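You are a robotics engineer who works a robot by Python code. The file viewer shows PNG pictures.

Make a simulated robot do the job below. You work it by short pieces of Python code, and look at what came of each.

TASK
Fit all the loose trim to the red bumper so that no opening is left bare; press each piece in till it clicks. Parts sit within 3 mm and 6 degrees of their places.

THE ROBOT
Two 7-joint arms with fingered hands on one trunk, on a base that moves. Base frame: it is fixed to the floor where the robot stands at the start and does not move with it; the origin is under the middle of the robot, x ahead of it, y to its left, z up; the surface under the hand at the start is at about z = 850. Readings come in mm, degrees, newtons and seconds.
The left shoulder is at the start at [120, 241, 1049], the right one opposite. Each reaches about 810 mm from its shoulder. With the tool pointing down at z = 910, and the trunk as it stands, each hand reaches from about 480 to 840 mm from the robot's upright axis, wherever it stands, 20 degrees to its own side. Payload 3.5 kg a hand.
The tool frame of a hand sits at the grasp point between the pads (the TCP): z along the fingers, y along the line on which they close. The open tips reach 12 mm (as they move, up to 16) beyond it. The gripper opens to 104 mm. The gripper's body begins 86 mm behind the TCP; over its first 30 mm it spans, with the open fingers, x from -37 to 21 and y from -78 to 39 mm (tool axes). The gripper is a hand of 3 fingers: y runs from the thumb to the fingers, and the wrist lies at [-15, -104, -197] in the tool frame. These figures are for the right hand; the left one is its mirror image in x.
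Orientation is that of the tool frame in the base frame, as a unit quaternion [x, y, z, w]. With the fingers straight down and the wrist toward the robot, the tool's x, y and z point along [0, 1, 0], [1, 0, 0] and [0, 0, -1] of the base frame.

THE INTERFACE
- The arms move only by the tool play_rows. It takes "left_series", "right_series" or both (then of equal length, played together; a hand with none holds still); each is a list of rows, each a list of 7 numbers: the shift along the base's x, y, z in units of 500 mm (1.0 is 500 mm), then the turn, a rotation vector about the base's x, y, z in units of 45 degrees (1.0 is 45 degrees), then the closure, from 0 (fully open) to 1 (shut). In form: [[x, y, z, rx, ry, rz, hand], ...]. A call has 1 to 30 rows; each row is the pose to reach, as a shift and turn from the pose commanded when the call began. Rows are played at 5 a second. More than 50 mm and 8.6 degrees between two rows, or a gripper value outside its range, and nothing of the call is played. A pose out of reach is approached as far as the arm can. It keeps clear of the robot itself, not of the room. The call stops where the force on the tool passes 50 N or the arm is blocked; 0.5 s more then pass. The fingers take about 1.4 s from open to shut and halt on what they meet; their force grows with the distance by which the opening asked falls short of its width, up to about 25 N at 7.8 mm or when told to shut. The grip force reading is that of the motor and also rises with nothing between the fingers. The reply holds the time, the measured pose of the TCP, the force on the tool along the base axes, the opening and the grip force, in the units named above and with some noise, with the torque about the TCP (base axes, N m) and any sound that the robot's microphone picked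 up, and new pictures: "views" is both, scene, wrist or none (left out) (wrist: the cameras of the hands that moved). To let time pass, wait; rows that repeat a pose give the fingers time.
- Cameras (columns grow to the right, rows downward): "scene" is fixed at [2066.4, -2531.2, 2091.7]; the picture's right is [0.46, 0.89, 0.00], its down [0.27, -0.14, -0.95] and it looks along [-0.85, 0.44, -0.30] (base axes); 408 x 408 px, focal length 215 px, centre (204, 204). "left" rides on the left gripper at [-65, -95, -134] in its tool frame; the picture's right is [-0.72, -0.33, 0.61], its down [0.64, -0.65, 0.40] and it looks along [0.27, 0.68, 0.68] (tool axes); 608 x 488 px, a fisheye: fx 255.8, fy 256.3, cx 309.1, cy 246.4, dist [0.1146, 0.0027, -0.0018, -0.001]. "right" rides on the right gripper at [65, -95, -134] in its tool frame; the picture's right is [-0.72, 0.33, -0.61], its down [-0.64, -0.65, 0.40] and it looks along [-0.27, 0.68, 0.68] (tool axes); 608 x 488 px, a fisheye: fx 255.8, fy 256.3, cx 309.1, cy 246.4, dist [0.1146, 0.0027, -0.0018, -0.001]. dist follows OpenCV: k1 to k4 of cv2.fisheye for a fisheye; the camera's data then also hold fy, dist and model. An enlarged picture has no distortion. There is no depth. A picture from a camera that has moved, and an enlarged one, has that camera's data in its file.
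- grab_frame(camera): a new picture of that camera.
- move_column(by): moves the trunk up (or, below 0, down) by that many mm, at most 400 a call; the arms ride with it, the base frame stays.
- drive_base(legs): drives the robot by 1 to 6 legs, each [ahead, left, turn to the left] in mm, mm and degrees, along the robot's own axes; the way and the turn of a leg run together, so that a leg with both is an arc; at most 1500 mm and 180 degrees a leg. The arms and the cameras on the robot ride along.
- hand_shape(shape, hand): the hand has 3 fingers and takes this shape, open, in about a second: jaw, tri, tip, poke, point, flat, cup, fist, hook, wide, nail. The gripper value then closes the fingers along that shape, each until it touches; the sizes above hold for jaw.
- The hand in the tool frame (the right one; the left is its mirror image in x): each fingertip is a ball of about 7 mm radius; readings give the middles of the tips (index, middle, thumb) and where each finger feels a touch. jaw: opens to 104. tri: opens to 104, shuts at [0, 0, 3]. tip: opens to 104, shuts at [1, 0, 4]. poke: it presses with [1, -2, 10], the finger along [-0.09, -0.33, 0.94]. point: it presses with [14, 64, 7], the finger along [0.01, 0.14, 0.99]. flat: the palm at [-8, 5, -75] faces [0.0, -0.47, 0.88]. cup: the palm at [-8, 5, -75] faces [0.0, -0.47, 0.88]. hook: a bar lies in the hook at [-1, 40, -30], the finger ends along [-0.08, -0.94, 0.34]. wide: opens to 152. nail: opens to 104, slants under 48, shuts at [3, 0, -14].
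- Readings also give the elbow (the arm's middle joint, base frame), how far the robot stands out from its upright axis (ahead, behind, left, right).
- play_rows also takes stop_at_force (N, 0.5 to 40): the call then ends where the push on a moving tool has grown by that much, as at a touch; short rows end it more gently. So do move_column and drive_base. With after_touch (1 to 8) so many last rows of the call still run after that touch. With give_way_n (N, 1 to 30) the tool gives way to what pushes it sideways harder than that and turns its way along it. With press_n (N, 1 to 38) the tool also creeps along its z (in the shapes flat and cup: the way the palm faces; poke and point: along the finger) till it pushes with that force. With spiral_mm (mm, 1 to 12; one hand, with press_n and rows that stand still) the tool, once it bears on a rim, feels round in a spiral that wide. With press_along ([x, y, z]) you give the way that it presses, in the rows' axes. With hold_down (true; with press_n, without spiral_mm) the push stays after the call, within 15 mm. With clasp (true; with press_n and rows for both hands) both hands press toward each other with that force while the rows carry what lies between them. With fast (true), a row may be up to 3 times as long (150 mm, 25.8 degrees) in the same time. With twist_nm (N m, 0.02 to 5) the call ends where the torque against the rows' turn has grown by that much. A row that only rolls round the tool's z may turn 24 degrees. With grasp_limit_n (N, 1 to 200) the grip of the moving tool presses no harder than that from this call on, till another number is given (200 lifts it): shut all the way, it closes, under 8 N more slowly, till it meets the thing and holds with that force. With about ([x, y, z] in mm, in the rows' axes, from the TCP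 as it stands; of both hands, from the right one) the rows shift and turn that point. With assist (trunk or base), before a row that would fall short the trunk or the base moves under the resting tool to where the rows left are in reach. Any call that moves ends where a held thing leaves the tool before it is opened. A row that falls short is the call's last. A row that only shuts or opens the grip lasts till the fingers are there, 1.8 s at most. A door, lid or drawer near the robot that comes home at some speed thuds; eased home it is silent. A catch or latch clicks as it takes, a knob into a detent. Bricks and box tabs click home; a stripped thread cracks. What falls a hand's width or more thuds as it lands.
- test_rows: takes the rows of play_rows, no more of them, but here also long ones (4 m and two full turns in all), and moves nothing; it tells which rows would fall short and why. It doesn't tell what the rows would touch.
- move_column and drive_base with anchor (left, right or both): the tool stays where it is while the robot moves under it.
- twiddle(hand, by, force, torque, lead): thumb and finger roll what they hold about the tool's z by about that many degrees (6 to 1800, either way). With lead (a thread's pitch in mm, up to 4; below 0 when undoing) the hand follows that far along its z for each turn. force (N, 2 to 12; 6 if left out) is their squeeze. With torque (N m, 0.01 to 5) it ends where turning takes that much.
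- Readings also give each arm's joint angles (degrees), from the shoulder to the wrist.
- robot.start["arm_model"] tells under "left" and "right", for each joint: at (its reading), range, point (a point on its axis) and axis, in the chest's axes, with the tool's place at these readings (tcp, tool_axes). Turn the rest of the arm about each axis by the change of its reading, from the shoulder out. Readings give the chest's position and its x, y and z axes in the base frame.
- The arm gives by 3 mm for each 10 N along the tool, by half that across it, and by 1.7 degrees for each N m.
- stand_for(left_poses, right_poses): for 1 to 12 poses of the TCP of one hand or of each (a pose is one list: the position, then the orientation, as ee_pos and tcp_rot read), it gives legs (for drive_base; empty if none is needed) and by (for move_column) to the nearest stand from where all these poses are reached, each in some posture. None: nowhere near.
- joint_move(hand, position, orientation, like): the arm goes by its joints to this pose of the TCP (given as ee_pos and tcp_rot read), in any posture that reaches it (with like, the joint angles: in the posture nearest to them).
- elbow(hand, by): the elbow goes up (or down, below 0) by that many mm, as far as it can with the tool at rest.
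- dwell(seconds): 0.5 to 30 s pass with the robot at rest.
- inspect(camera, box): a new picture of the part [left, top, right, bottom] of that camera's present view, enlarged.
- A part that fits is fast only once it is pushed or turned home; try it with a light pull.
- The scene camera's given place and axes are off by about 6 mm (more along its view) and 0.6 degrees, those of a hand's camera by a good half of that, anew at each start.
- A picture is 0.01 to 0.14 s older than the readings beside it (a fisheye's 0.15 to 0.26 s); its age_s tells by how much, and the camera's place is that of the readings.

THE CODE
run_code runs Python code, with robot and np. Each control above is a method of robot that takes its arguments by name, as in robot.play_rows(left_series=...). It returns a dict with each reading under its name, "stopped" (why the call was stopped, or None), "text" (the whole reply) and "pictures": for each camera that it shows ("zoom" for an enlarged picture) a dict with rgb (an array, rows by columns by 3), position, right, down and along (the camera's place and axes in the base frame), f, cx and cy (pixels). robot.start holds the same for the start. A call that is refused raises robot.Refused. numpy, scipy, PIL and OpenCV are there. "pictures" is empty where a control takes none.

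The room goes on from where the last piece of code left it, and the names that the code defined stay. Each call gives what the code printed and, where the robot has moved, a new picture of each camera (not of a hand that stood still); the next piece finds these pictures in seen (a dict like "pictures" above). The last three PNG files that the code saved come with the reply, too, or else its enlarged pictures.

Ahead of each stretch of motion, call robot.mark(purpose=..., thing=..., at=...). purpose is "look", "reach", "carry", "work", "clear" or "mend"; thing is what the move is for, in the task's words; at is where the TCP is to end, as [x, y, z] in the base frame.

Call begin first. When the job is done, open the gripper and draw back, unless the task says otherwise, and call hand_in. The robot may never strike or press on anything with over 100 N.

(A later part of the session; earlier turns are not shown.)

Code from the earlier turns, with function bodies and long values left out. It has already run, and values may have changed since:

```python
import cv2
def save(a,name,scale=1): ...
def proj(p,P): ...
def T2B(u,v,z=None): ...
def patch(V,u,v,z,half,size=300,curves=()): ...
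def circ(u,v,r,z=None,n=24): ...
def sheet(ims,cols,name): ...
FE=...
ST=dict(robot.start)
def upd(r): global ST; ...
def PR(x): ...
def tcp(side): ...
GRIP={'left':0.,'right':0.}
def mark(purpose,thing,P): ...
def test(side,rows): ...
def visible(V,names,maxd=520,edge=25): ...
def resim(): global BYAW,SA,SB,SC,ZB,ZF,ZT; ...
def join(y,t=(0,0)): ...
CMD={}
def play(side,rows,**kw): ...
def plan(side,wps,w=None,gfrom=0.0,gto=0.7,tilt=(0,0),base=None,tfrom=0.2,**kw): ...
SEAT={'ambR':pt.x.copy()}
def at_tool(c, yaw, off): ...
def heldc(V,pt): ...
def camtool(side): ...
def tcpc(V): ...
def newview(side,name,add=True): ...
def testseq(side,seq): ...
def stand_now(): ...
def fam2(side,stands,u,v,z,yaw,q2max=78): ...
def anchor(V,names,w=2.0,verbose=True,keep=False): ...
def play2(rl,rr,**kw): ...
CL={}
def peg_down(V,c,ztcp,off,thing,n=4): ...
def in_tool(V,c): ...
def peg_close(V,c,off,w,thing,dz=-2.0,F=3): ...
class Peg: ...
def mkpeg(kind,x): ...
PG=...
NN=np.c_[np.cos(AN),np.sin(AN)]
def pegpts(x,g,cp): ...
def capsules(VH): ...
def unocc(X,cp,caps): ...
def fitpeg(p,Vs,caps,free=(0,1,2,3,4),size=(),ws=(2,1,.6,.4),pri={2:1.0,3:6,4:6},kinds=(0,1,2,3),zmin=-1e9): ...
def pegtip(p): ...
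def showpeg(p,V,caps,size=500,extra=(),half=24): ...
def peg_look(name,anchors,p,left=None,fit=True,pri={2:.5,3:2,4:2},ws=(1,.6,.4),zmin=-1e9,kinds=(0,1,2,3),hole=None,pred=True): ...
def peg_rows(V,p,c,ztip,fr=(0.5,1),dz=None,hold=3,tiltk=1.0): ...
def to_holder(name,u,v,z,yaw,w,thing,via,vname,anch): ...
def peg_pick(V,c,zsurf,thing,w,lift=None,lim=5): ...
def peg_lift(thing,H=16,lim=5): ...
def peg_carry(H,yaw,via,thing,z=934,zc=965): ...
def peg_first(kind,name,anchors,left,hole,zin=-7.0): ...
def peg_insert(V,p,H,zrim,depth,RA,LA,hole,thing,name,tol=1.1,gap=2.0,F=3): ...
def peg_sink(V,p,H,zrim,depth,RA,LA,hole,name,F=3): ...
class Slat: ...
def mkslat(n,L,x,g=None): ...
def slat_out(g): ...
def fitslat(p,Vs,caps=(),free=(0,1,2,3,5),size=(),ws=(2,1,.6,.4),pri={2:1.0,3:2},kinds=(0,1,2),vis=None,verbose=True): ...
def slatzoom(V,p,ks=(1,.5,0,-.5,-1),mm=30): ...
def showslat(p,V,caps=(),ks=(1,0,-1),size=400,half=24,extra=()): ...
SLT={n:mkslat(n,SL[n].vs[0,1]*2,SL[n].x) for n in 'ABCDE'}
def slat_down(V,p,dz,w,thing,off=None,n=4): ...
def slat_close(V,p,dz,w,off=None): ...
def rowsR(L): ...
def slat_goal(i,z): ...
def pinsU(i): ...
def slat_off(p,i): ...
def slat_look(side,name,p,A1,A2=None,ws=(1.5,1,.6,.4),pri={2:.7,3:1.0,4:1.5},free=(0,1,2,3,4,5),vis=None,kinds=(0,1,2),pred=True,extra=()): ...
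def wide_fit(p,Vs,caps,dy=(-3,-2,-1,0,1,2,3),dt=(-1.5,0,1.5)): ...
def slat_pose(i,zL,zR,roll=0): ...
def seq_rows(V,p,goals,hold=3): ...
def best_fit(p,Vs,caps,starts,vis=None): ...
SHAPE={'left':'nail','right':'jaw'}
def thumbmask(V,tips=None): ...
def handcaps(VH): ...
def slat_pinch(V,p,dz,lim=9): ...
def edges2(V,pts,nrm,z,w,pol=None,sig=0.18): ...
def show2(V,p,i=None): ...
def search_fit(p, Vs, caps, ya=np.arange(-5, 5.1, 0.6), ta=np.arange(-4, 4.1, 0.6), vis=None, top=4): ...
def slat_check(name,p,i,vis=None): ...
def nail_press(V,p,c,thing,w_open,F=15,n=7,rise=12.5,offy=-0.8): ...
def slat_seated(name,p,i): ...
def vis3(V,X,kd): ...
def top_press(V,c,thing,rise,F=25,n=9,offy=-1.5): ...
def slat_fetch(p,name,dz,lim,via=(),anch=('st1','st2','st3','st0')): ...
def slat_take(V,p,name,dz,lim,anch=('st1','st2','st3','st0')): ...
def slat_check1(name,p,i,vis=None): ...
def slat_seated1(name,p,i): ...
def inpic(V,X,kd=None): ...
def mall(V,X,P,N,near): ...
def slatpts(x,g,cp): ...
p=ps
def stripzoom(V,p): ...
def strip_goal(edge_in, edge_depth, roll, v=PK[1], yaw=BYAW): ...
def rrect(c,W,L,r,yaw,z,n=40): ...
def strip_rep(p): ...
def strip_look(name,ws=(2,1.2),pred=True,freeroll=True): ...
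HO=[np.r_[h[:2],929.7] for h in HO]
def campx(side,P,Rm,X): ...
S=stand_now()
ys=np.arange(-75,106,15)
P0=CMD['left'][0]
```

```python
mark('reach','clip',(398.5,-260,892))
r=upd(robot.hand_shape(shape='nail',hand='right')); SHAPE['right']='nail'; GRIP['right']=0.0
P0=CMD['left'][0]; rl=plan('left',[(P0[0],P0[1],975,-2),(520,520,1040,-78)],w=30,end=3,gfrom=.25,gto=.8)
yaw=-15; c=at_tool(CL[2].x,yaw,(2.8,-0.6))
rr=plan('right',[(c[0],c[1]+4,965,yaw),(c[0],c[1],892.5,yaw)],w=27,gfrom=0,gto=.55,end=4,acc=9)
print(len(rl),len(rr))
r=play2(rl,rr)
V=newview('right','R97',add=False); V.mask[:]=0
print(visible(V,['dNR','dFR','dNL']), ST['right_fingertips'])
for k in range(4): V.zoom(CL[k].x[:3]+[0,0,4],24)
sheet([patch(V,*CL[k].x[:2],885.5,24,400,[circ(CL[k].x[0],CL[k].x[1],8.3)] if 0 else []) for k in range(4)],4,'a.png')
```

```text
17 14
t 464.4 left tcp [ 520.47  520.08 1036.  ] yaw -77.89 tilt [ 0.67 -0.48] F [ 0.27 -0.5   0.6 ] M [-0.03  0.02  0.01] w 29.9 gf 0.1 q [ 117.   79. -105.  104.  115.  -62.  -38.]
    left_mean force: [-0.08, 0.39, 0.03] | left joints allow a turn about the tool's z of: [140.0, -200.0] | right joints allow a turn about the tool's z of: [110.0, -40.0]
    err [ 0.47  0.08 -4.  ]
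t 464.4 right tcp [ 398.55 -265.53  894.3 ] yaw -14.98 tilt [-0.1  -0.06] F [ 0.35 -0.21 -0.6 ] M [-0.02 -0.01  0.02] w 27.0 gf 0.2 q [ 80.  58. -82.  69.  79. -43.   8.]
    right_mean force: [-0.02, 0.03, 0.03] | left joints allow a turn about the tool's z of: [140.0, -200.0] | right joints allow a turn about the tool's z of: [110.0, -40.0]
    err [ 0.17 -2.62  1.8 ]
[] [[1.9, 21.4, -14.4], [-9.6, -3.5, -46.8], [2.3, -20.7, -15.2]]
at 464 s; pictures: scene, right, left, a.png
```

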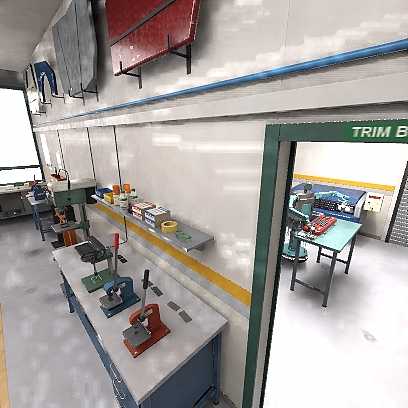

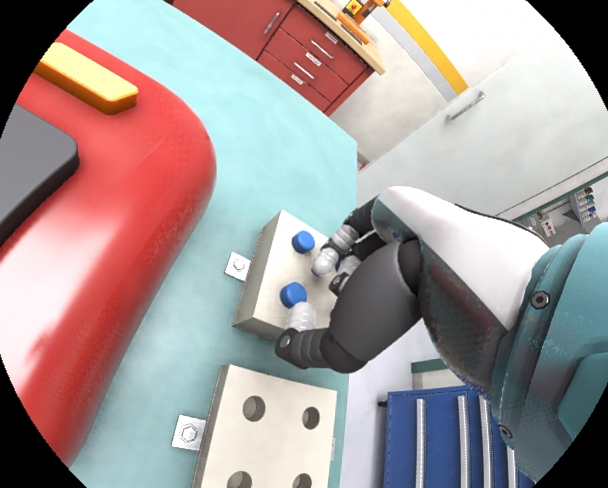

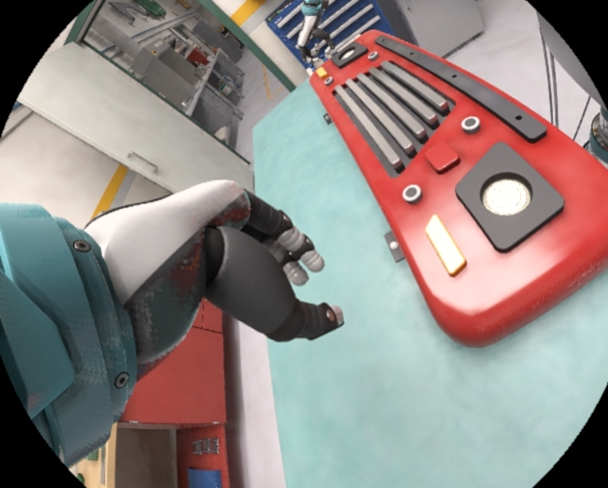

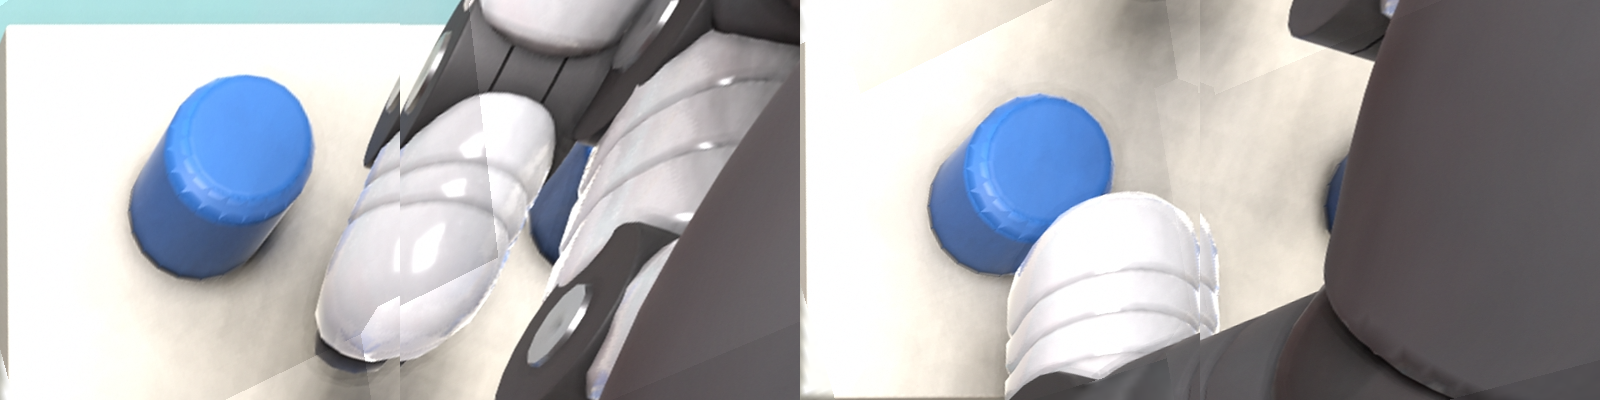

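```python
PG['cl'].update(f=1.9,fb=0.0)
caps=capsules(V); ims=[]
for k in (0,2):
    q=mkpeg('cl',[CL[k].x[0],CL[k].x[1],885.5,0,0,0])
    fitpeg(q,[V],caps,free=(0,1),size=('R','h','f'),ws=(1.5,1,.6,.4),kinds=(0,1))
    ims.append(showpeg(q,V,caps,400,half=26)); globals()['q%d'%k]=q
sheet(ims,2,'a.png')
print(in_tool(V,q2.x))
WL=newview('left','L97',add=False); WL.own=False; anchor(WL,visible(WL,['dNL','dFL','dNR','dFR'],maxd=900))
print(SLT.keys() if hasattr(SLT,'keys') else SLT, SEAT.keys())
```

```text
cl [ 443.45 -259.34  885.5     0.      0.      0.  ] {'R': np.float64(8.35), 'h': np.float64(9.14), 'f': np.float64(1.28)} tip [ 443.45 -259.34  857.5 ] inl ['35/35', '30/33', '0/0', '0/0']
cl [ 397.79 -259.52  885.5     0.      0.      0.  ] {'R': np.float64(8.23), 'h': np.float64(9.23), 'f': np.float64(1.1)} tip [ 397.79 -259.52  857.5 ] inl ['30/31', '28/28', '0/0', '0/0']
[ 5.22 -1.34  7.02]
anchor ['dNL', 'dFL', 'dNR', 'dFR'] dv [-0.32 -0.26 -0.53  0.05  0.1   0.08] max res 0.7
dict_keys(['A', 'B', 'C', 'D', 'E']) dict_keys(['ambR', 'lampR', 'lampL', 'ambL', 'bezR', 'bezL', 'cap', 'sFL', 'sNL', 'sNR', 'sFR', 'A', 'D', 'E', 'B', 'C', 'strip'])
at 464 s; pictures: a.png
```

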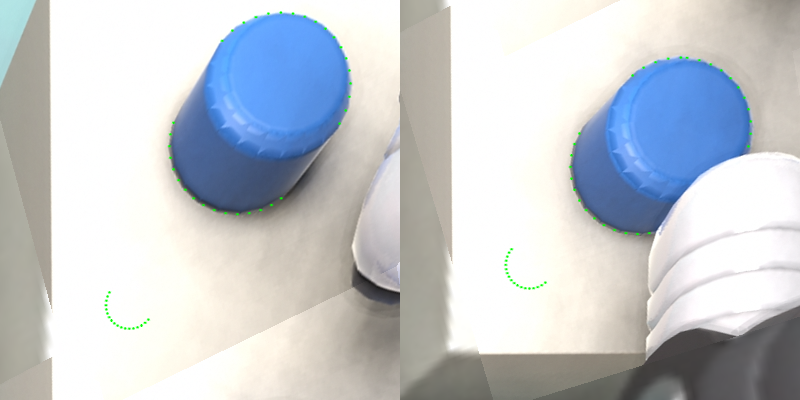

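```python
PG['cl'].update(R=8.28,h=9.2,f=1.2)
import copy
ims=[]
for n,i in zip('BCDEA',range(5)):
    s=copy.deepcopy(SLT[n]); s.x=np.array(slat_goal(i,ZF)); slatzoom(WL,s,ks=(1,.5,0,-.5,-1),mm=26)
    ims+= [showslat(s,WL,(),ks=(1,),half=22,size=320)[0]]
    globals()['s_'+n]=s
for n in 'BCDEA': ims+= [showslat(globals()['s_'+n],WL,(),ks=(-1,),half=22,size=320)[0]]
sheet(ims,5,'a.png')
c=proj(WL.full,T2B(376,310,925)); z=robot.inspect(camera='left',box=[int(c[0]-50),int(c[1]-50),int(c[0]+50),int(c[1]+50)]); save(z['pictures']['zoom']['rgb'],'b.png')
print(s_A.g,s_B.g)
```

```text
{'W': 13.9, 'h': 21.8, 'zb': 12.9, 'f': 1.3, 'fb': 0.4, 'r': 4.0, 'L': 304.0} {'W': 13.9, 'h': 21.8, 'zb': 12.9, 'f': 1.3, 'fb': 0.4, 'r': 4.0, 'L': 215.3}
at 464 s; pictures: a.png, b.png
```

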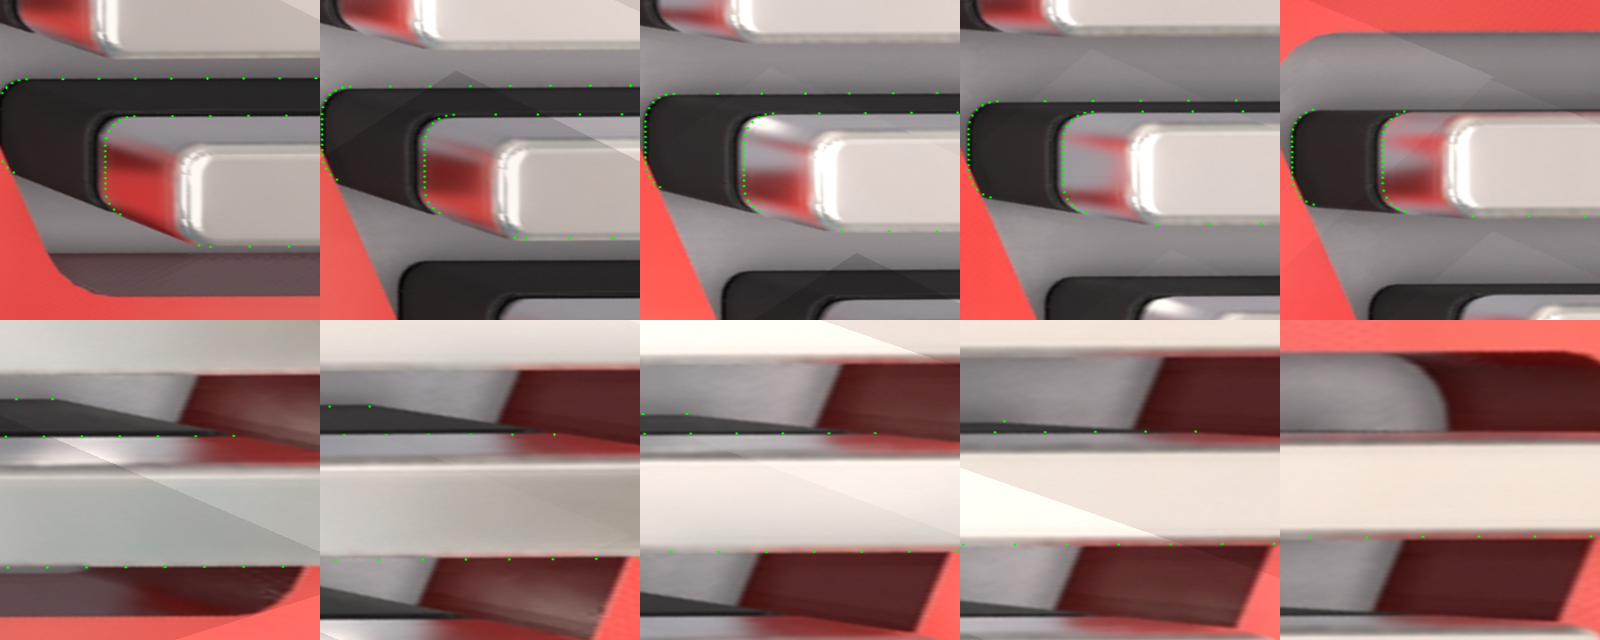

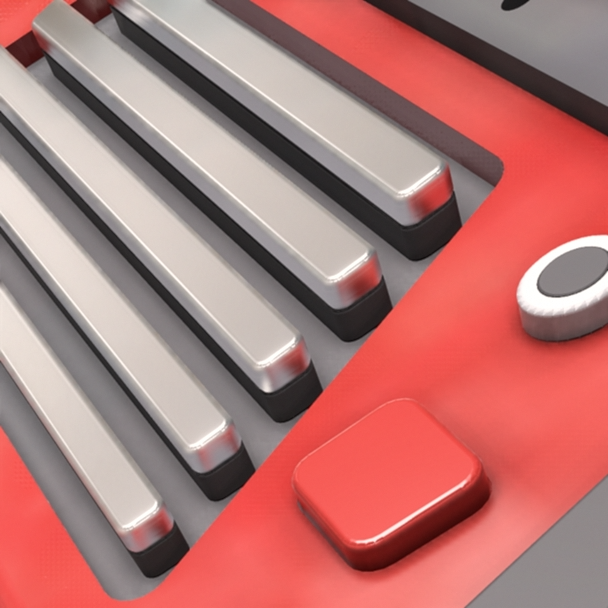

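```python
r=peg_pick(V,q2.x,885.5,'clip',27)
ok=peg_lift('clip',H=37)
V=newview('right','R98',add=False); V.mask[:]=0; P,Rm=tcpc(V); pc=mkpeg('cl',[*(P+Rm.apply([2.6,-0.3,-6.5])),0,0,0]); caps=capsules(V); V.zoom(pc.x[:3]+[0,0,-8],32)
sheet([showpeg(pc,V,caps,700,half=32)],1,'a.png'); print(ST['right_fingertips'])
```

```text
move [-0.01  2.49] down 14.225038280124181
t 465.8 right tcp [ 397.63 -261.29  879.6 ] yaw -15.14 tilt [-0.04 -0.16] F [-0.83 -0.69  1.2 ] M [ 0.04 -0.1  -0.02] w 27.3 gf 0.1 q [ 78.  57. -82.  68.  78. -41.   8.]
    right_mean force: [-0.57, -0.77, 1.37] | right_touch: [[4.8, 38.9, -17.2], -, -] | right joints allow a turn about the tool's z of: [110.0, -40.0]
    err [-0.75 -0.88 -3.17]
   tips [[1.9, 21.4, -14.4], [-9.6, -3.5, -46.8], [2.3, -20.7, -15.2]]
t 467.7 right tcp [ 396.52 -261.48  878.5 ] yaw -14.98 tilt [-0.04 -0.16] F [0.2  0.67 4.1 ] M [ 0.03 -0.03 -0.02] w 12.6 gf 4.7 q [ 78.  57. -82.  68.  78. -41.   8.]
    right_mean force: [0.2, 0.99, 3.42] | right_touch: [[2.7, 9.1, -9.9], -, [1.7, -8.5, -14.6]] | right joints allow a turn about the tool's z of: [110.0, -40.0]
    err [-1.1  -0.19 -1.1 ]
   tips [[3.2, 13.2, -14.3], [-8.8, -2.2, -54.8], [3.3, -15.3, -15.3]]
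t 469.3 right tcp [ 398.21 -261.77  914.  ] yaw -14.98 tilt [-0.1  -0.06] F [-0.76 -0.09 -0.7 ] M [-0.03  0.03  0.  ] w 12.2 gf 5.0 q [ 81.  59. -81.  71.  78. -46.   9.]
    right_touch: [[2.2, 7.1, -11.5], -, [2.0, -9.1, -14.7]] | right joints allow a turn about the tool's z of: [110.0, -40.0]
    err [ 1.72 -0.19 -0.27]
   held True
[[3.2, 13.2, -14.3], [-8.7, -3.7, -55.8], [1.9, -15.2, -15.5]]
at 469 s; pictures: scene, right, a.png
```

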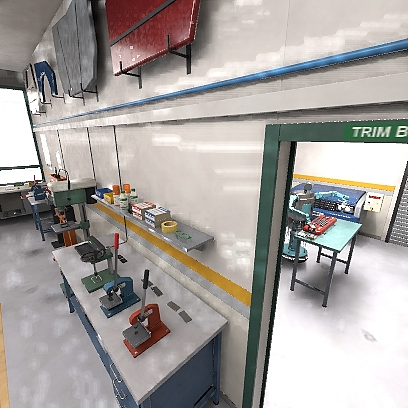

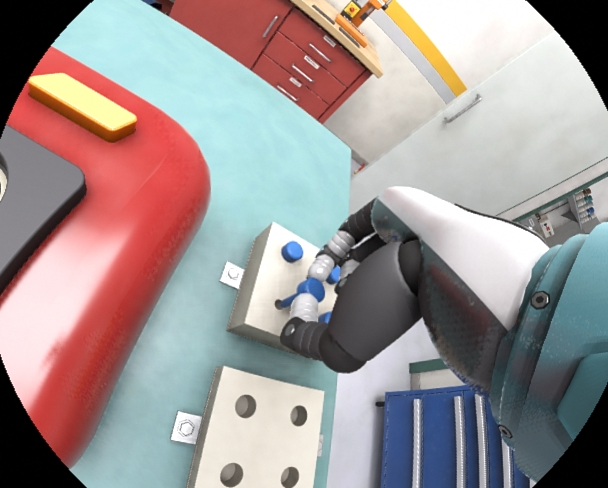

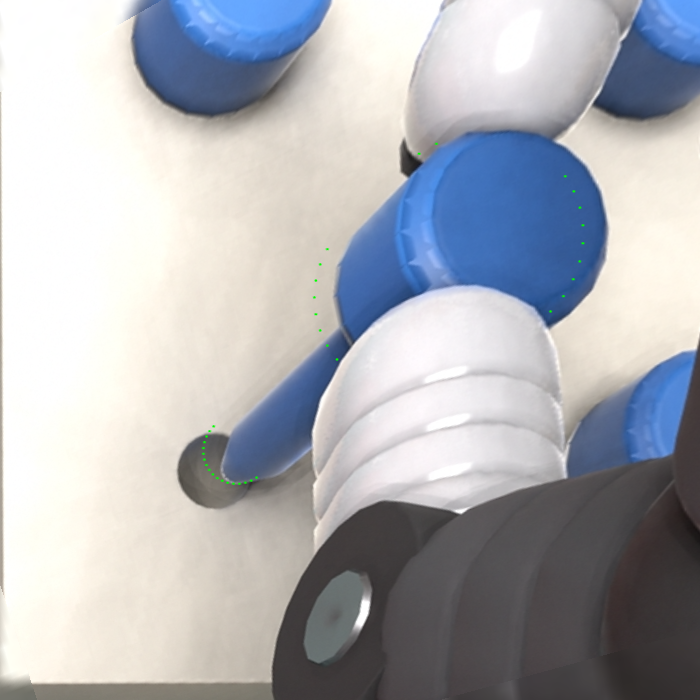

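```python
_pegpts0=pegpts if '_pegpts0' not in globals() else _pegpts0
def pegpts(x,g,cp):
    if 'rt' not in g: return _pegpts0(x,g,cp)
    Rm=PR(x); c=Rm.T@(cp-x[:3]); out=[]
    def rim(r,zb,zt,fb,f):
        P=NN*r; s=((c[:2]-P)*NN).sum(1); nr=s>0; z0=np.where(nr,zb+fb,zt-f); ff=np.where(nr,fb,f); dz=c[2]-z0; L=np.hypot(s,dz)
        return np.c_[P+NN*(ff*(dz/L-1))[:,None],z0-ff*s/L],nr,s
    def free(X):
        t=(0-X[:,2])/(c[2]-X[:,2]); H=X[:,:2]+(c[:2]-X[:,:2])*t[:,None]; return np.linalg.norm(H,axis=1)>g['R']+.9
    X,nr,s=rim(g['R'],0,g['h'],g['fb'],g['f']); out.append((X,np.abs(s)>12,np.where(nr,1,0),NN))
    a0=np.arctan2(c[1],c[0]); da=np.arccos(g['rs']/np.hypot(c[0],c[1])); zs=-np.linspace(1,g['L']-g['lt']-1,22)
    for sg in (1,-1):
        n=np.array([np.cos(a0+sg*da),np.sin(a0+sg*da)]); X=np.c_[np.tile(n*g['rs'],(len(zs),1)),zs]; out.append((X,free(X),np.full(len(zs),2),np.tile(n,(len(zs),1))))
    X,nr,s=rim(g['rt'],-g['L'],0,0,0); out.append((X,s>0.55*np.hypot(c[0],c[1]),np.full(72,3),NN))
    X=np.vstack([o[0] for o in out]); return X@Rm.T+x[:3],np.concatenate([o[1] for o in out]),np.concatenate([o[2] for o in out]),np.vstack([o[3] for o in out])@Rm[:2,:2].T
PG['cl'].update(rt=2.2,lt=5.0,rs=3.45,L=28.0)
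for i,h in enumerate(HO): FE['h%d'%i]=np.array([h[0],h[1],929.6,3.85])
peg_carry(HO[3],30,[],'clip',z=958,zc=978)
V=newview('right','R99',add=False); V.mask[:]=0; RAc=visible(V,['dNR','dFR','dNL','h2','h1']); print(RAc); anchor(V,RAc)
P,Rm=tcpc(V); pc=mkpeg('cl',[*(P+Rm.apply([0.8,-0.8,-6.5])),0,0,0]); caps=capsules(V); V.zoom(pc.x[:3]+[0,0,-10],32)
W_=newview('left','L99',add=False); W_.own=False; anchor(W_,['dNL','dFL','dNR','dFR','h0','h1']); W_.zoom(pc.x[:3]+[0,0,-10],34)
hole=np.c_[NN*3.85+HO[3][:2],np.full(72,929.6)][::3]
sheet([showpeg(pc,X,caps,700,[hole],half=40) for X in (V,W_)],2,'a.png'); print(ST['right_fingertips'])
```

```text
t 472.7 right tcp [283.18  -8.14 956.7 ] yaw 29.97 tilt [-0.04  0.32] F [0.79 0.18 0.2 ] M [ 0.    0.01 -0.01] w 12.2 gf 3.1 q [ 81.  74. -80. 126.  81. -51.   2.]
    right_mean force: [0.04, 0.01, -0.1] | right_touch: [[3.5, 8.1, -12.8], -, [2.4, -8.9, -15.2]] | right joints allow a turn about the tool's z of: [140.0, -190.0]
    err [ 0.45 -2.68 -1.3 ]
['dNR', 'dFR', 'h2', 'h1']
anchor ['dNR', 'h2', 'h1'] dv [-0.83 -0.65  0.46 -0.01  0.01 -0.04] max res 0.7
anchor ['dNL', 'dFL', 'dNR', 'dFR', 'h0', 'h1'] dv [-0.09 -0.43 -0.55 -0.01  0.08  0.09] max res 1.3
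[[4.1, 12.3, -12.0], [-9.2, -2.7, -54.2], [2.6, -15.4, -15.4]]
at 473 s; pictures: scene, right, a.png
```

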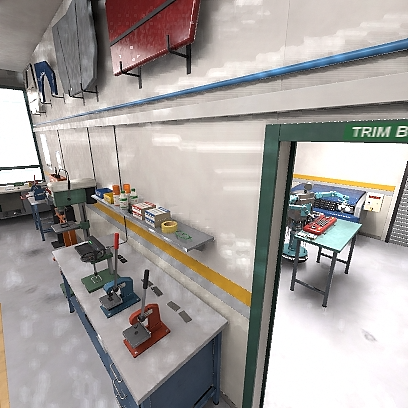

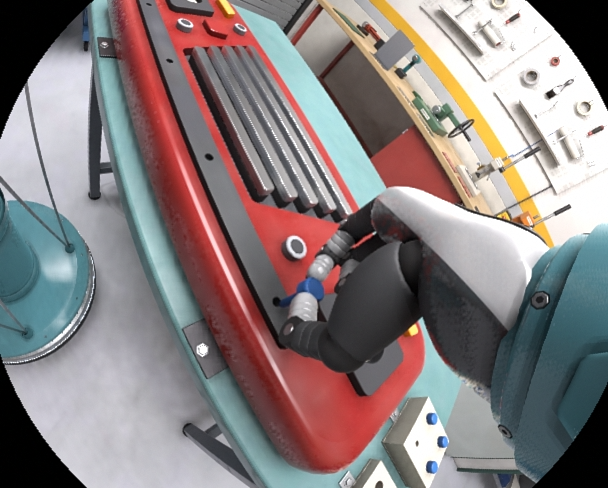

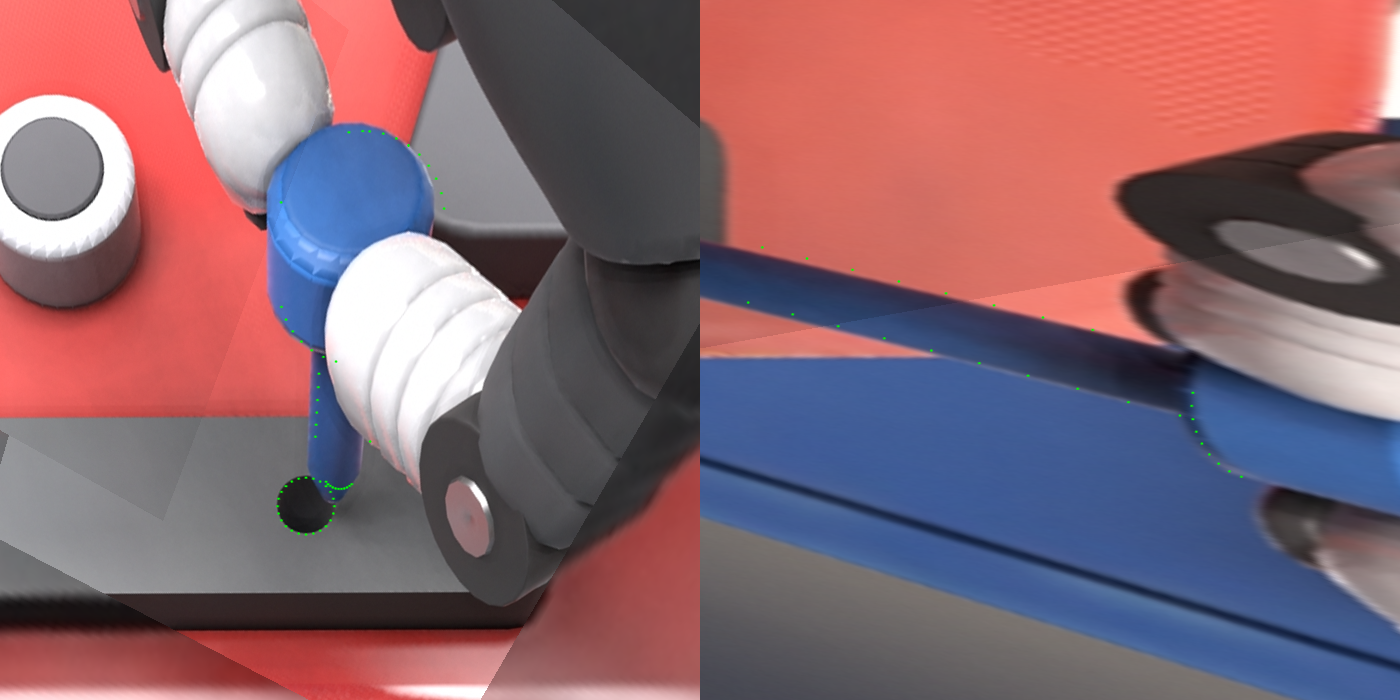

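```python
def vview(V,c,half,size=600,curves=()):
    cp=V.pos(); a=np.array(c,float)-cp; D=np.linalg.norm(a); a/=D; rt=np.cross(a,[0,0,1]); rt/=np.linalg.norm(rt); dn=np.cross(a,rt)
    g=(np.arange(size)-size/2)*2*half/size; Q=np.array(c)+g[None,:,None]*rt+g[:,None,None]*dn; im=V.sample(Q).copy()
    for cu in curves:
        d=np.asarray(cu,float)-cp; k=D/(d@a); x=(d@rt)*k*size/2/half+size/2; y=(d@dn)*k*size/2/half+size/2
        for i,j in zip(x,y): cv2.circle(im,(int(round(i*16)),int(round(j*16))),12,(0,255,0),-1,cv2.LINE_AA,4)
    return im
def showclip(p,Vs,caps,extra=(),half=27,size=600):
    ims=[]
    for X_ in Vs:
        X,ok,kd,n=pegpts(p.x,p.g,X_.pos()); ok&=unocc(X,X_.pos(),caps); ims.append(vview(X_,p.x[:3]+[0,0,-13],half,size,[X[ok][::2]]+list(extra)))
    sheet(ims,len(ims),'a.png')
pc.g.update(rt=1.3)
fitpeg(pc,[V,W_],caps,kinds=(0,1,2),ws=(2.5,1.5,1,.6),pri={2:1,3:8,4:8})
fitpeg(pc,[V,W_],caps,kinds=(0,1,2),size=('rs',),ws=(.8,.5,.4),pri={2:1,3:8,4:8})
showclip(pc,[V,W_],caps,[hole]); print(in_tool(V,pc.x))
```

```text
cl [282.01  -6.27 964.15  -0.67   2.11   0.  ] {} tip [280.98  -6.6  936.17] inl ['31/42', '22/32', '36/51', '0/0']
cl [282.06  -6.22 964.16  -0.54   2.2    0.  ] {'rs': np.float64(3.36)} tip [280.99  -6.49 936.18] inl ['33/43', '26/32', '37/51', '0/0']
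[ 1.68  0.09 -6.98]
at 473 s; pictures: a.png
```

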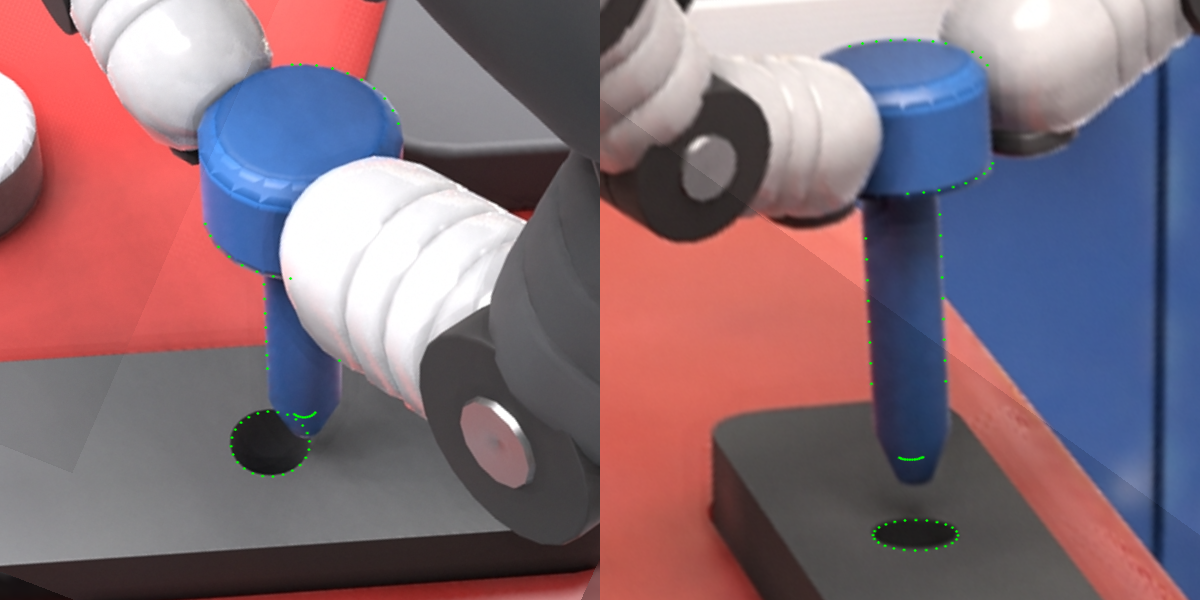

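```python
pc.g.update(L=30.3,rt=1.5,lt=5.5)
fitpeg(pc,[V,W_],caps,size=('L','rt'),ws=(1,.6,.4),pri={2:1,3:8,4:8}); PG['cl'].update(L=round(float(pc.g['L']),1),rt=1.5,lt=5.5,rs=3.36); pc.g=dict(PG['cl']); print(PG['cl'])
ZS=929.7; LAc=['dNL','dFL','dNR','dFR']
def clip_look(name,p,i,pred=True,ws=(1.5,1,.6,.4),pri={2:.7,3:3,4:3},kinds=(0,1,2,3),zmin=-1e9,fit=True):
    V=newview('right',name,add=False); V.mask[:]=0; A=['dNR','dNL','dFL','dFR']+['h%d'%j for j in range(4) if j not in CLIPPED and (j!=i)]
    anchor(V,visible(V,A)); caps=capsules(V)
    if pred: heldc(V,p); print('   pred',p.x,'tip',pegtip(p))
    V.zoom(p.x[:3]+[0,0,-10],32)
    W_=newview('left',name+'L',add=False); W_.own=False; anchor(W_,LAc+['h%d'%j for j in range(3) if j not in CLIPPED and j!=i]); W_.zoom(p.x[:3]+[0,0,-10],34); V.left=W_; V.caps=caps
    if fit: fitpeg(p,[V,W_],caps,ws=ws,pri=pri,kinds=kinds,zmin=zmin)
    hole=np.c_[NN*3.85+HO[i][:2],np.full(72,ZS)][::3]; showclip(p,[V,W_],caps,[hole]); print('   off',np.r_[HO[i][:2],ZS]-pegtip(p),'head above strip %.2f'%(p.x[2]-ZS),ST['right_fingertips']); return V
CLIPPED=[]
def clip_in(V,p,i,left=4.0,F=3):
    zt=ZS+2.5; tot=p.g['L']+2.5-left; dz=[0,2,4.5,7.5]+list(np.linspace(7.5,tot,6)[1:])
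    mark('carry','clip',tcpc(V)[0]+np.r_[HO[i][:2],zt-tot]-pegtip(p))
    return play('right',peg_rows(V,p,HO[i],zt,fr=(.6,1),dz=dz,hold=3),stop_at_force=F)
r=clip_in(V,pc,3)
V=clip_look('R100',pc,3,kinds=(0,1))
```

```text
cl [282.09  -6.21 964.13  -0.59   2.5    0.  ] {'L': np.float64(30.24), 'rt': np.float64(1.8)} tip [280.78  -6.52 933.92] inl ['34/44', '25/32', '36/55', '39/45']
{'R': 8.28, 'h': 9.2, 'f': 1.2, 'fb': 0.0, 'rd': None, 'zd': 0, 'rs': 3.36, 'L': 30.2, 'fs': 0.5, 'rt': 1.5, 'lt': 5.5}
in hand [ 1.67  0.13 -6.96] yaw -29.94
   delta [-0.37  3.08 -1.71] [ 0.59 -2.5   0.  ]
t 475.8 right tcp [282.88  -2.83 928.1 ] yaw 29.97 tilt [ 0.42 -2.23] F [-1.03 -0.32 -1.1 ] M [-0.01  0.01  0.01] w 11.9 gf 2.8 q [ 76.  74. -82. 126.  75. -44.   3.]
    right_mean force: [-2.06, -1.63, 1.21] | right_touch: [[2.7, 8.2, -14.3], -, [2.4, -8.5, -11.7]] | right joints allow a turn about the tool's z of: [140.0, -190.0] | stopped in row 13 (right hand): the force on the tool changed by as much as was asked; the commanded pose now lies on the row's line, as far along as the tool got
    err [ 0.53 -0.45  0.51]
anchor ['dNR', 'h1', 'h2'] dv [-0.37  0.7  -0.04  0.02  0.03 -0.19] max res 1.8
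   pred [282.66  -2.25 934.99  -0.01  -0.16   0.08] tip [282.74  -2.26 904.79]
anchor ['dNL', 'dFL', 'dNR', 'dFR', 'h0', 'h1', 'h2'] dv [-0.56 -0.3  -0.6  -0.02  0.14  0.07] max res 1.4
cl [282.23  -2.3  935.09  -0.69  -0.86   0.08] {} tip [282.69  -2.67 904.89] inl ['31/41', '22/33', '0/0', '0/0']
   off [-1.26 -0.54 24.81] head above strip 5.39 [[4.1, 12.3, -12.0], [-8.8, -3.5, -52.5], [2.6, -15.4, -15.4]]
at 476 s; pictures: scene, right, a.png
```

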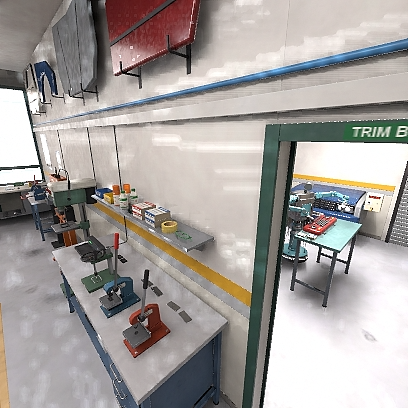

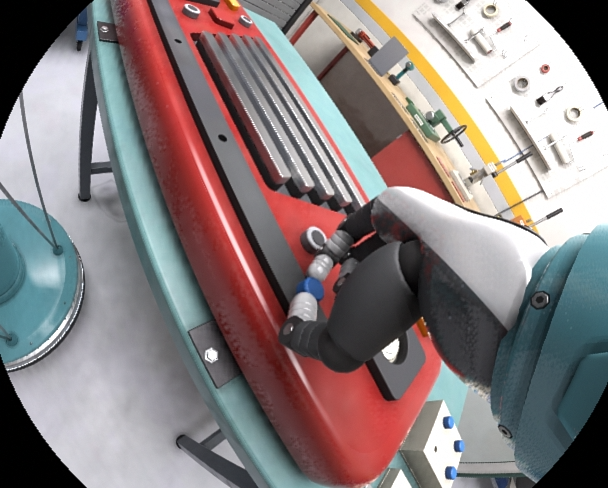

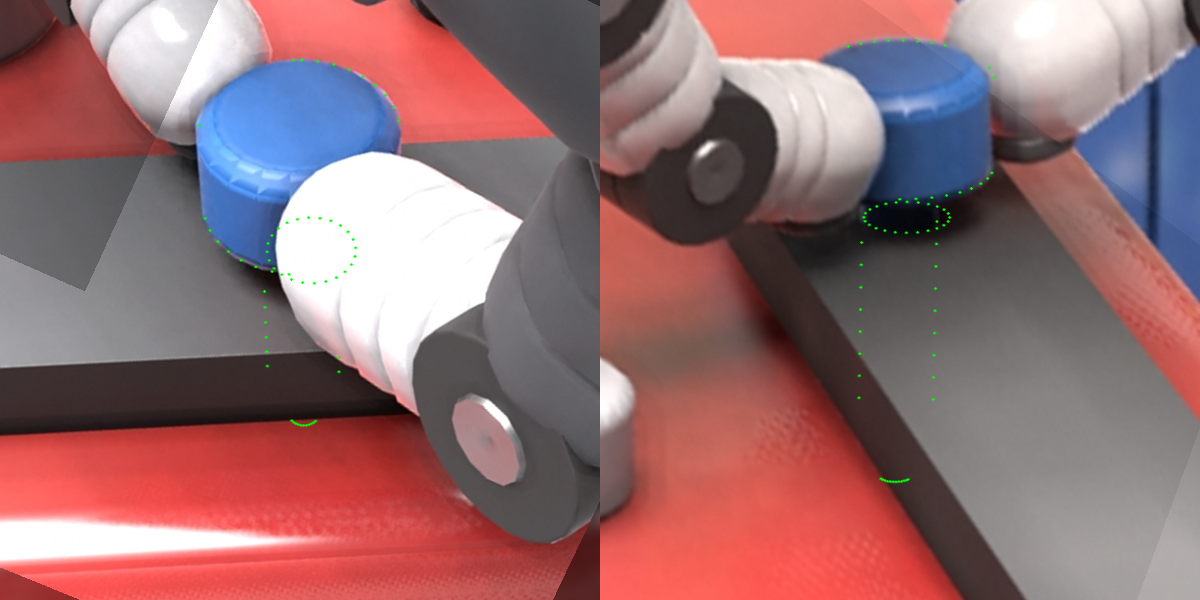

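```python
r=nail_press(V,pc,HO[3],'clip',24,F=18,n=8,rise=12.5)
def clip_seated(name,i):
    q=mkpeg('cl',[HO[i][0],HO[i][1],ZS+.3,0,0,0]); V=clip_look(name,q,i,pred=False,kinds=(0,1),pri={2:2,3:1,4:1}); return V,q
V,q=clip_seated('R101',3)
```

```text
t 479.2 right tcp [284.77  -4.54 940.4 ] yaw 29.97 tilt [ 0.42 -2.23] F [-0.05 -0.51  0.  ] M [ 0.01 -0.    0.04] w 0.0 gf 24.4 q [ 77.  74. -81. 127.  77. -46.   2.]
    right joints allow a turn about the tool's z of: [140.0, -190.0]
    err [ 2.03 -0.19 -0.2 ]
   tips [[4.7, 4.2, -13.7], [-8.4, -3.9, -48.3], [1.9, -7.7, -14.7]]
t 480.9 right tcp [285.67  -6.07 932.1 ] yaw 29.97 tilt [ 0.57 -2.79] F [-4.65 -3.   16.4 ] M [ 0.1  -0.02  0.02] w 0.0 gf 24.8 q [ 76.  74. -81. 126.  76. -44.   2.]
    right_mean force: [-2.56, -2.74, 12.95] | right joints allow a turn about the tool's z of: [140.0, -190.0] | heard: snap
    err [ 2.93 -1.71 -8.5 ]
   tips [[5.2, 1.9, -15.0], [-9.5, -2.9, -59.8], [2.5, -6.5, -16.0]]
anchor ['dNR', 'h1', 'h2'] dv [-0.02 -0.14  0.17 -0.01  0.07 -0.15] max res 1.8
anchor ['dNL', 'dFL', 'dNR', 'dFR', 'h0', 'h1', 'h2'] dv [-0.01  0.08 -0.47  0.02  0.11  0.11] max res 1.4
cl [281.7   -3.12 930.57  -0.13  -0.19   0.  ] {} tip [281.8   -3.19 900.37] inl ['7/11', '50/63', '0/0', '0/0']
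   off [-0.37 -0.02 29.33] head above strip 0.87 [[5.2, 1.9, -15.0], [-9.5, -2.9, -59.8], [2.5, -6.5, -16.0]]
at 481 s; pictures: scene, right, a.png
```

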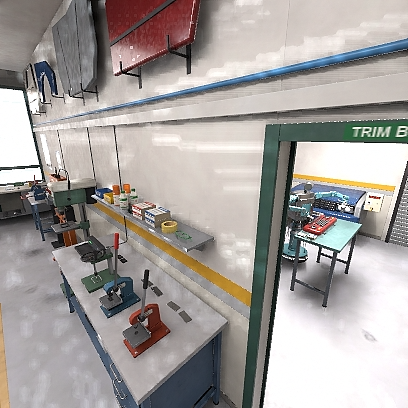

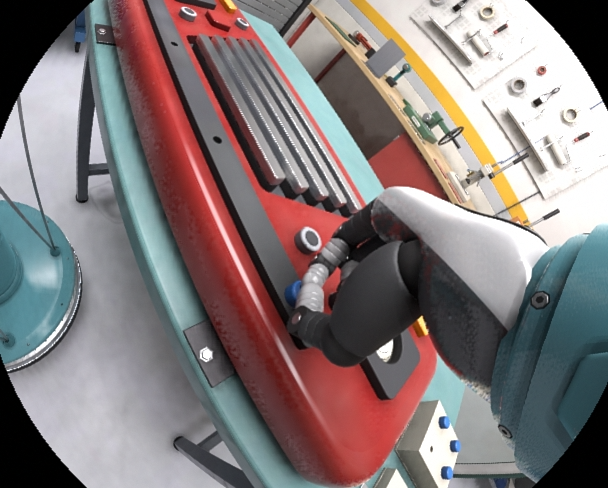

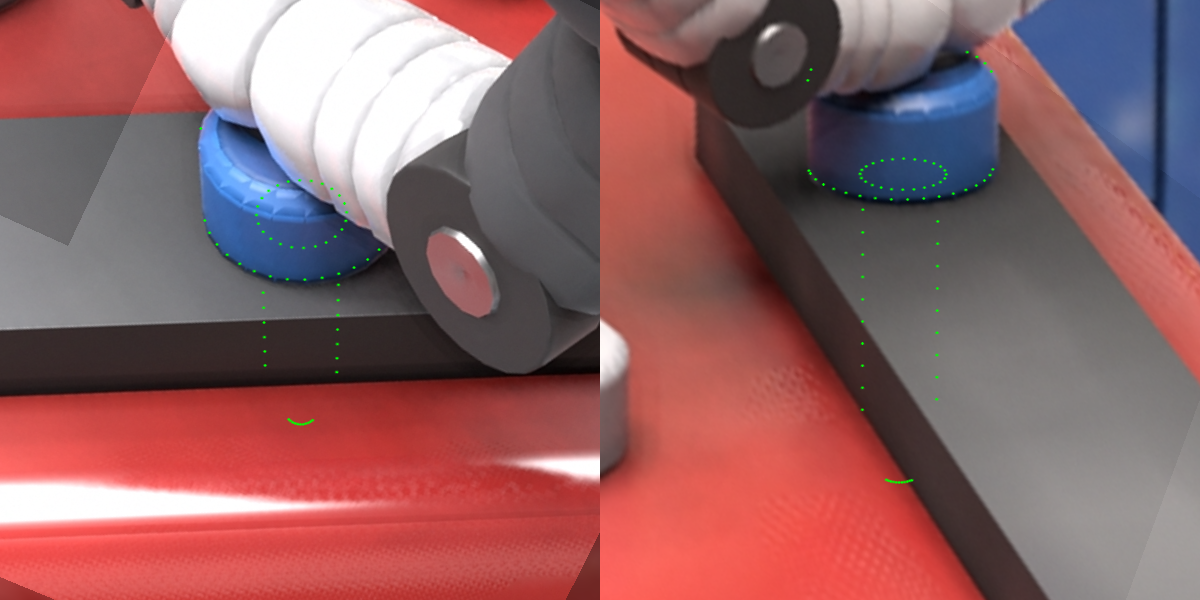

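```python
CLIPPED.append(3); SEAT['clip3']=q.x.copy()
def clip_fetch(k,yaw,name,via=[],dv=0):
    V=to_holder('clip',CL[k].x[0]-.8,CL[k].x[1]+.5+dv,892.5,yaw,27,'clip',via,name,[]); caps=capsules(V); V.zoom(CL[k].x[:3]+[0,0,4],24)
    q=mkpeg('cl',[CL[k].x[0]-.8,CL[k].x[1]+.5,885.5,0,0,0]); fitpeg(q,[V],caps,free=(0,1),ws=(2.5,1.5,1,.6,.4),kinds=(0,1)); sheet([showpeg(q,V,caps,500,half=26)],1,'a.png'); print(in_tool(V,q.x),ST['right_fingertips']); return V,q
V,q=clip_fetch(3,-28,'R102')
```

```text
t 484.4 right tcp [ 395.35 -306.73  890.  ] yaw -27.80 tilt [0.33 0.39] F [0.45 0.81 0.4 ] M [ 0.03 -0.04 -0.01] w 26.9 gf 0.1 q [ 77.  54. -76.  60.  71. -46.  17.]
    right_mean force: [0.21, 0.17, 0.02] | right joints allow a turn about the tool's z of: [80.0, -30.0]
    err [-1.75  1.62 -2.5 ]
cl [ 399.39 -305.67  885.5     0.      0.      0.  ] {} tip [ 399.39 -305.67  855.3 ] inl ['23/35', '24/25', '0/0', '0/0']
[2.59 2.47 4.5 ] [[3.1, 22.1, -14.2], [-8.3, -3.0, -46.7], [1.6, -20.1, -14.3]]
at 484 s; pictures: scene, right, a.png
```

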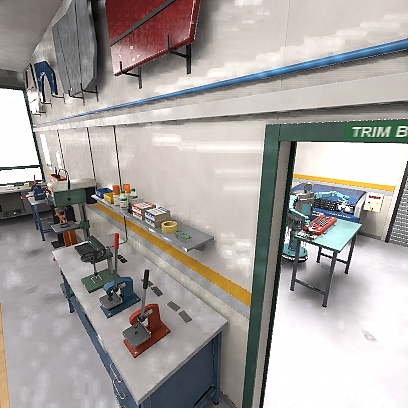

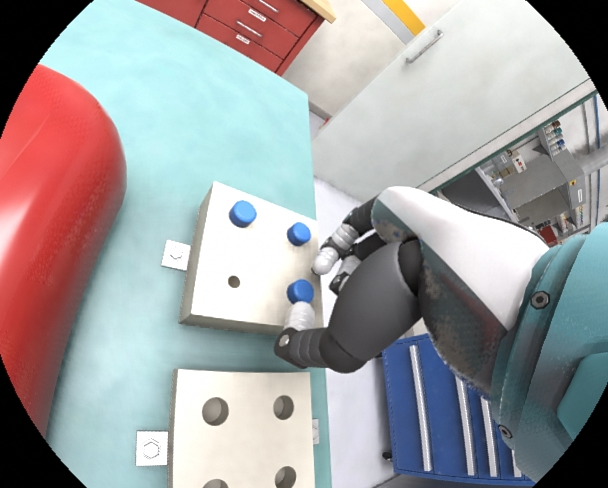

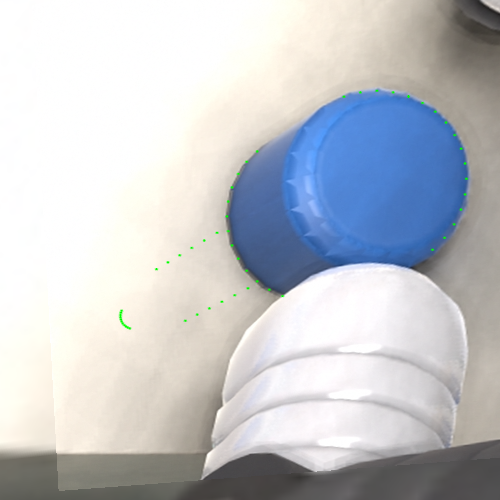

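```python
def clip_take(V,q,i,yaw,name,via=[]):
    peg_pick(V,q.x,885.5,'clip',27)
    if not peg_lift('clip',H=37): return None,None
    peg_carry(HO[i],yaw,via,'clip',z=959,zc=978)
    P,Rm=tcp('right'); V0=newview('right',name+'p',add=False); V0.mask[:]=0; anchor(V0,visible(V0,['dNR','dNL','dFL','dFR']+['h%d'%j for j in range(4) if j not in CLIPPED and j!=i]),verbose=False)
    P,Rm=tcpc(V0); pc=mkpeg('cl',[*(P+Rm.apply([2.0,-0.2,-6.9])),0,0,0])
    V=clip_look(name,pc,i,pred=False,kinds=(0,1,2),ws=(2.5,1.5,1,.6),pri={2:1,3:8,4:8})
    fitpeg(pc,[V,V.left],V.caps,ws=(1,.6,.4),pri={2:1,3:8,4:8}); hole=np.c_[NN*3.85+HO[i][:2],np.full(72,ZS)][::3]; showclip(pc,[V,V.left],V.caps,[hole]); print('off',np.r_[HO[i][:2],ZS]-pegtip(pc),in_tool(V,pc.x))
    return V,pc
PG['cl'].update(rt=1.7)
V,pc=clip_take(V,q,2,45,'R103')
```

```text
move [ 2.68 -1.63] down 11.709812095528491
t 485.8 right tcp [ 399.45 -309.41  880.1 ] yaw -27.72 tilt [0.42 0.18] F [-0.17  0.47  3.5 ] M [-0.04 -0.04 -0.04] w 26.7 gf 0.1 q [ 76.  53. -75.  58.  72. -45.  16.]
    right_mean force: [0.06, -0.15, 1.57] | right_touch: [[5.9, 16.3, -7.0], -, [1.2, -20.1, -7.6]] | right joints allow a turn about the tool's z of: [80.0, -30.0]
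    err [-0.32  0.57 -5.19]
   tips [[1.4, 20.0, -14.5], [-8.3, -3.0, -46.7], [1.6, -20.1, -14.3]]
t 486.9 right tcp [ 397.98 -309.81  880.5 ] yaw -27.72 tilt [0.42 0.18] F [ 2.44 -0.21  3.3 ] M [-0.   -0.05  0.  ] w 14.5 gf 2.9 q [ 76.  53. -75.  58.  72. -45.  16.]
    right_mean force: [1.33, -0.85, 3.32] | right_touch: [[4.7, 10.1, -9.3], -, -] | right joints allow a turn about the tool's z of: [80.0, -30.0]
    err [-1.5  -0.32  1.45]
   tips [[2.4, 10.5, -13.5], [-8.3, -3.0, -46.7], [1.8, -20.5, -14.9]]
t 488.5 right tcp [ 398.42 -307.96  914.5 ] yaw -27.72 tilt [0.38 0.28] F [0.28 0.23 0.1 ] M [-0.02 -0.02  0.02] w 11.3 gf 4.7 q [ 79.  55. -74.  61.  71. -50.  16.]
    right_touch: [[2.3, 5.0, -13.4], -, [2.4, -10.3, -13.9]] | right joints allow a turn about the tool's z of: [80.0, -30.0]
    err [ 0.81  1.82 -2.01]
   held True
t 492.6 right tcp [283.56 128.96 958.3 ] yaw 44.69 tilt [-0.35  0.08] F [-0.34 -0.11 -0.1 ] M [-0.01 -0.02  0.03] w 11.1 gf 5.2 q [ 79.  54. -78. 133.  70. -59.  15.]
    right_mean force: [-0.09, 0.19, 0.33] | right_touch: [[2.9, 4.9, -13.1], -, [2.8, -11.9, -14.3]] | right joints allow a turn about the tool's z of: [130.0, -200.0]
    err [ 0.76  0.93 -0.7 ]
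anchor ['dNR', 'dNL', 'dFL', 'dFR', 'h0', 'h1'] dv [-1.56  0.79 -1.41  0.1   0.09 -0.1 ] max res 2.1
anchor ['dNL', 'dFL', 'dNR', 'dFR', 'h0', 'h1'] dv [-0.18  1.06 -0.27 -0.03  0.02  0.01] max res 1.1
cl [279.67 128.94 964.08   1.14  -1.82   0.  ] {} tip [280.63 129.54 933.9 ] inl ['26/35', '26/34', '31/55', '0/0']
   off [ 0.34  0.33 -4.2 ] head above strip 34.38 [[2.7, 10.4, -13.6], [-7.4, -2.8, -56.7], [2.1, -16.9, -13.7]]
cl [279.69 129.02 964.14   0.73  -1.49   0.  ] {} tip [280.47 129.4  933.95] inl ['29/35', '23/34', '29/55', '46/46']
off [ 0.5   0.47 -4.25] [ 3.33 -2.12 -6.76]
at 493 s; pictures: scene, right, a.png
```

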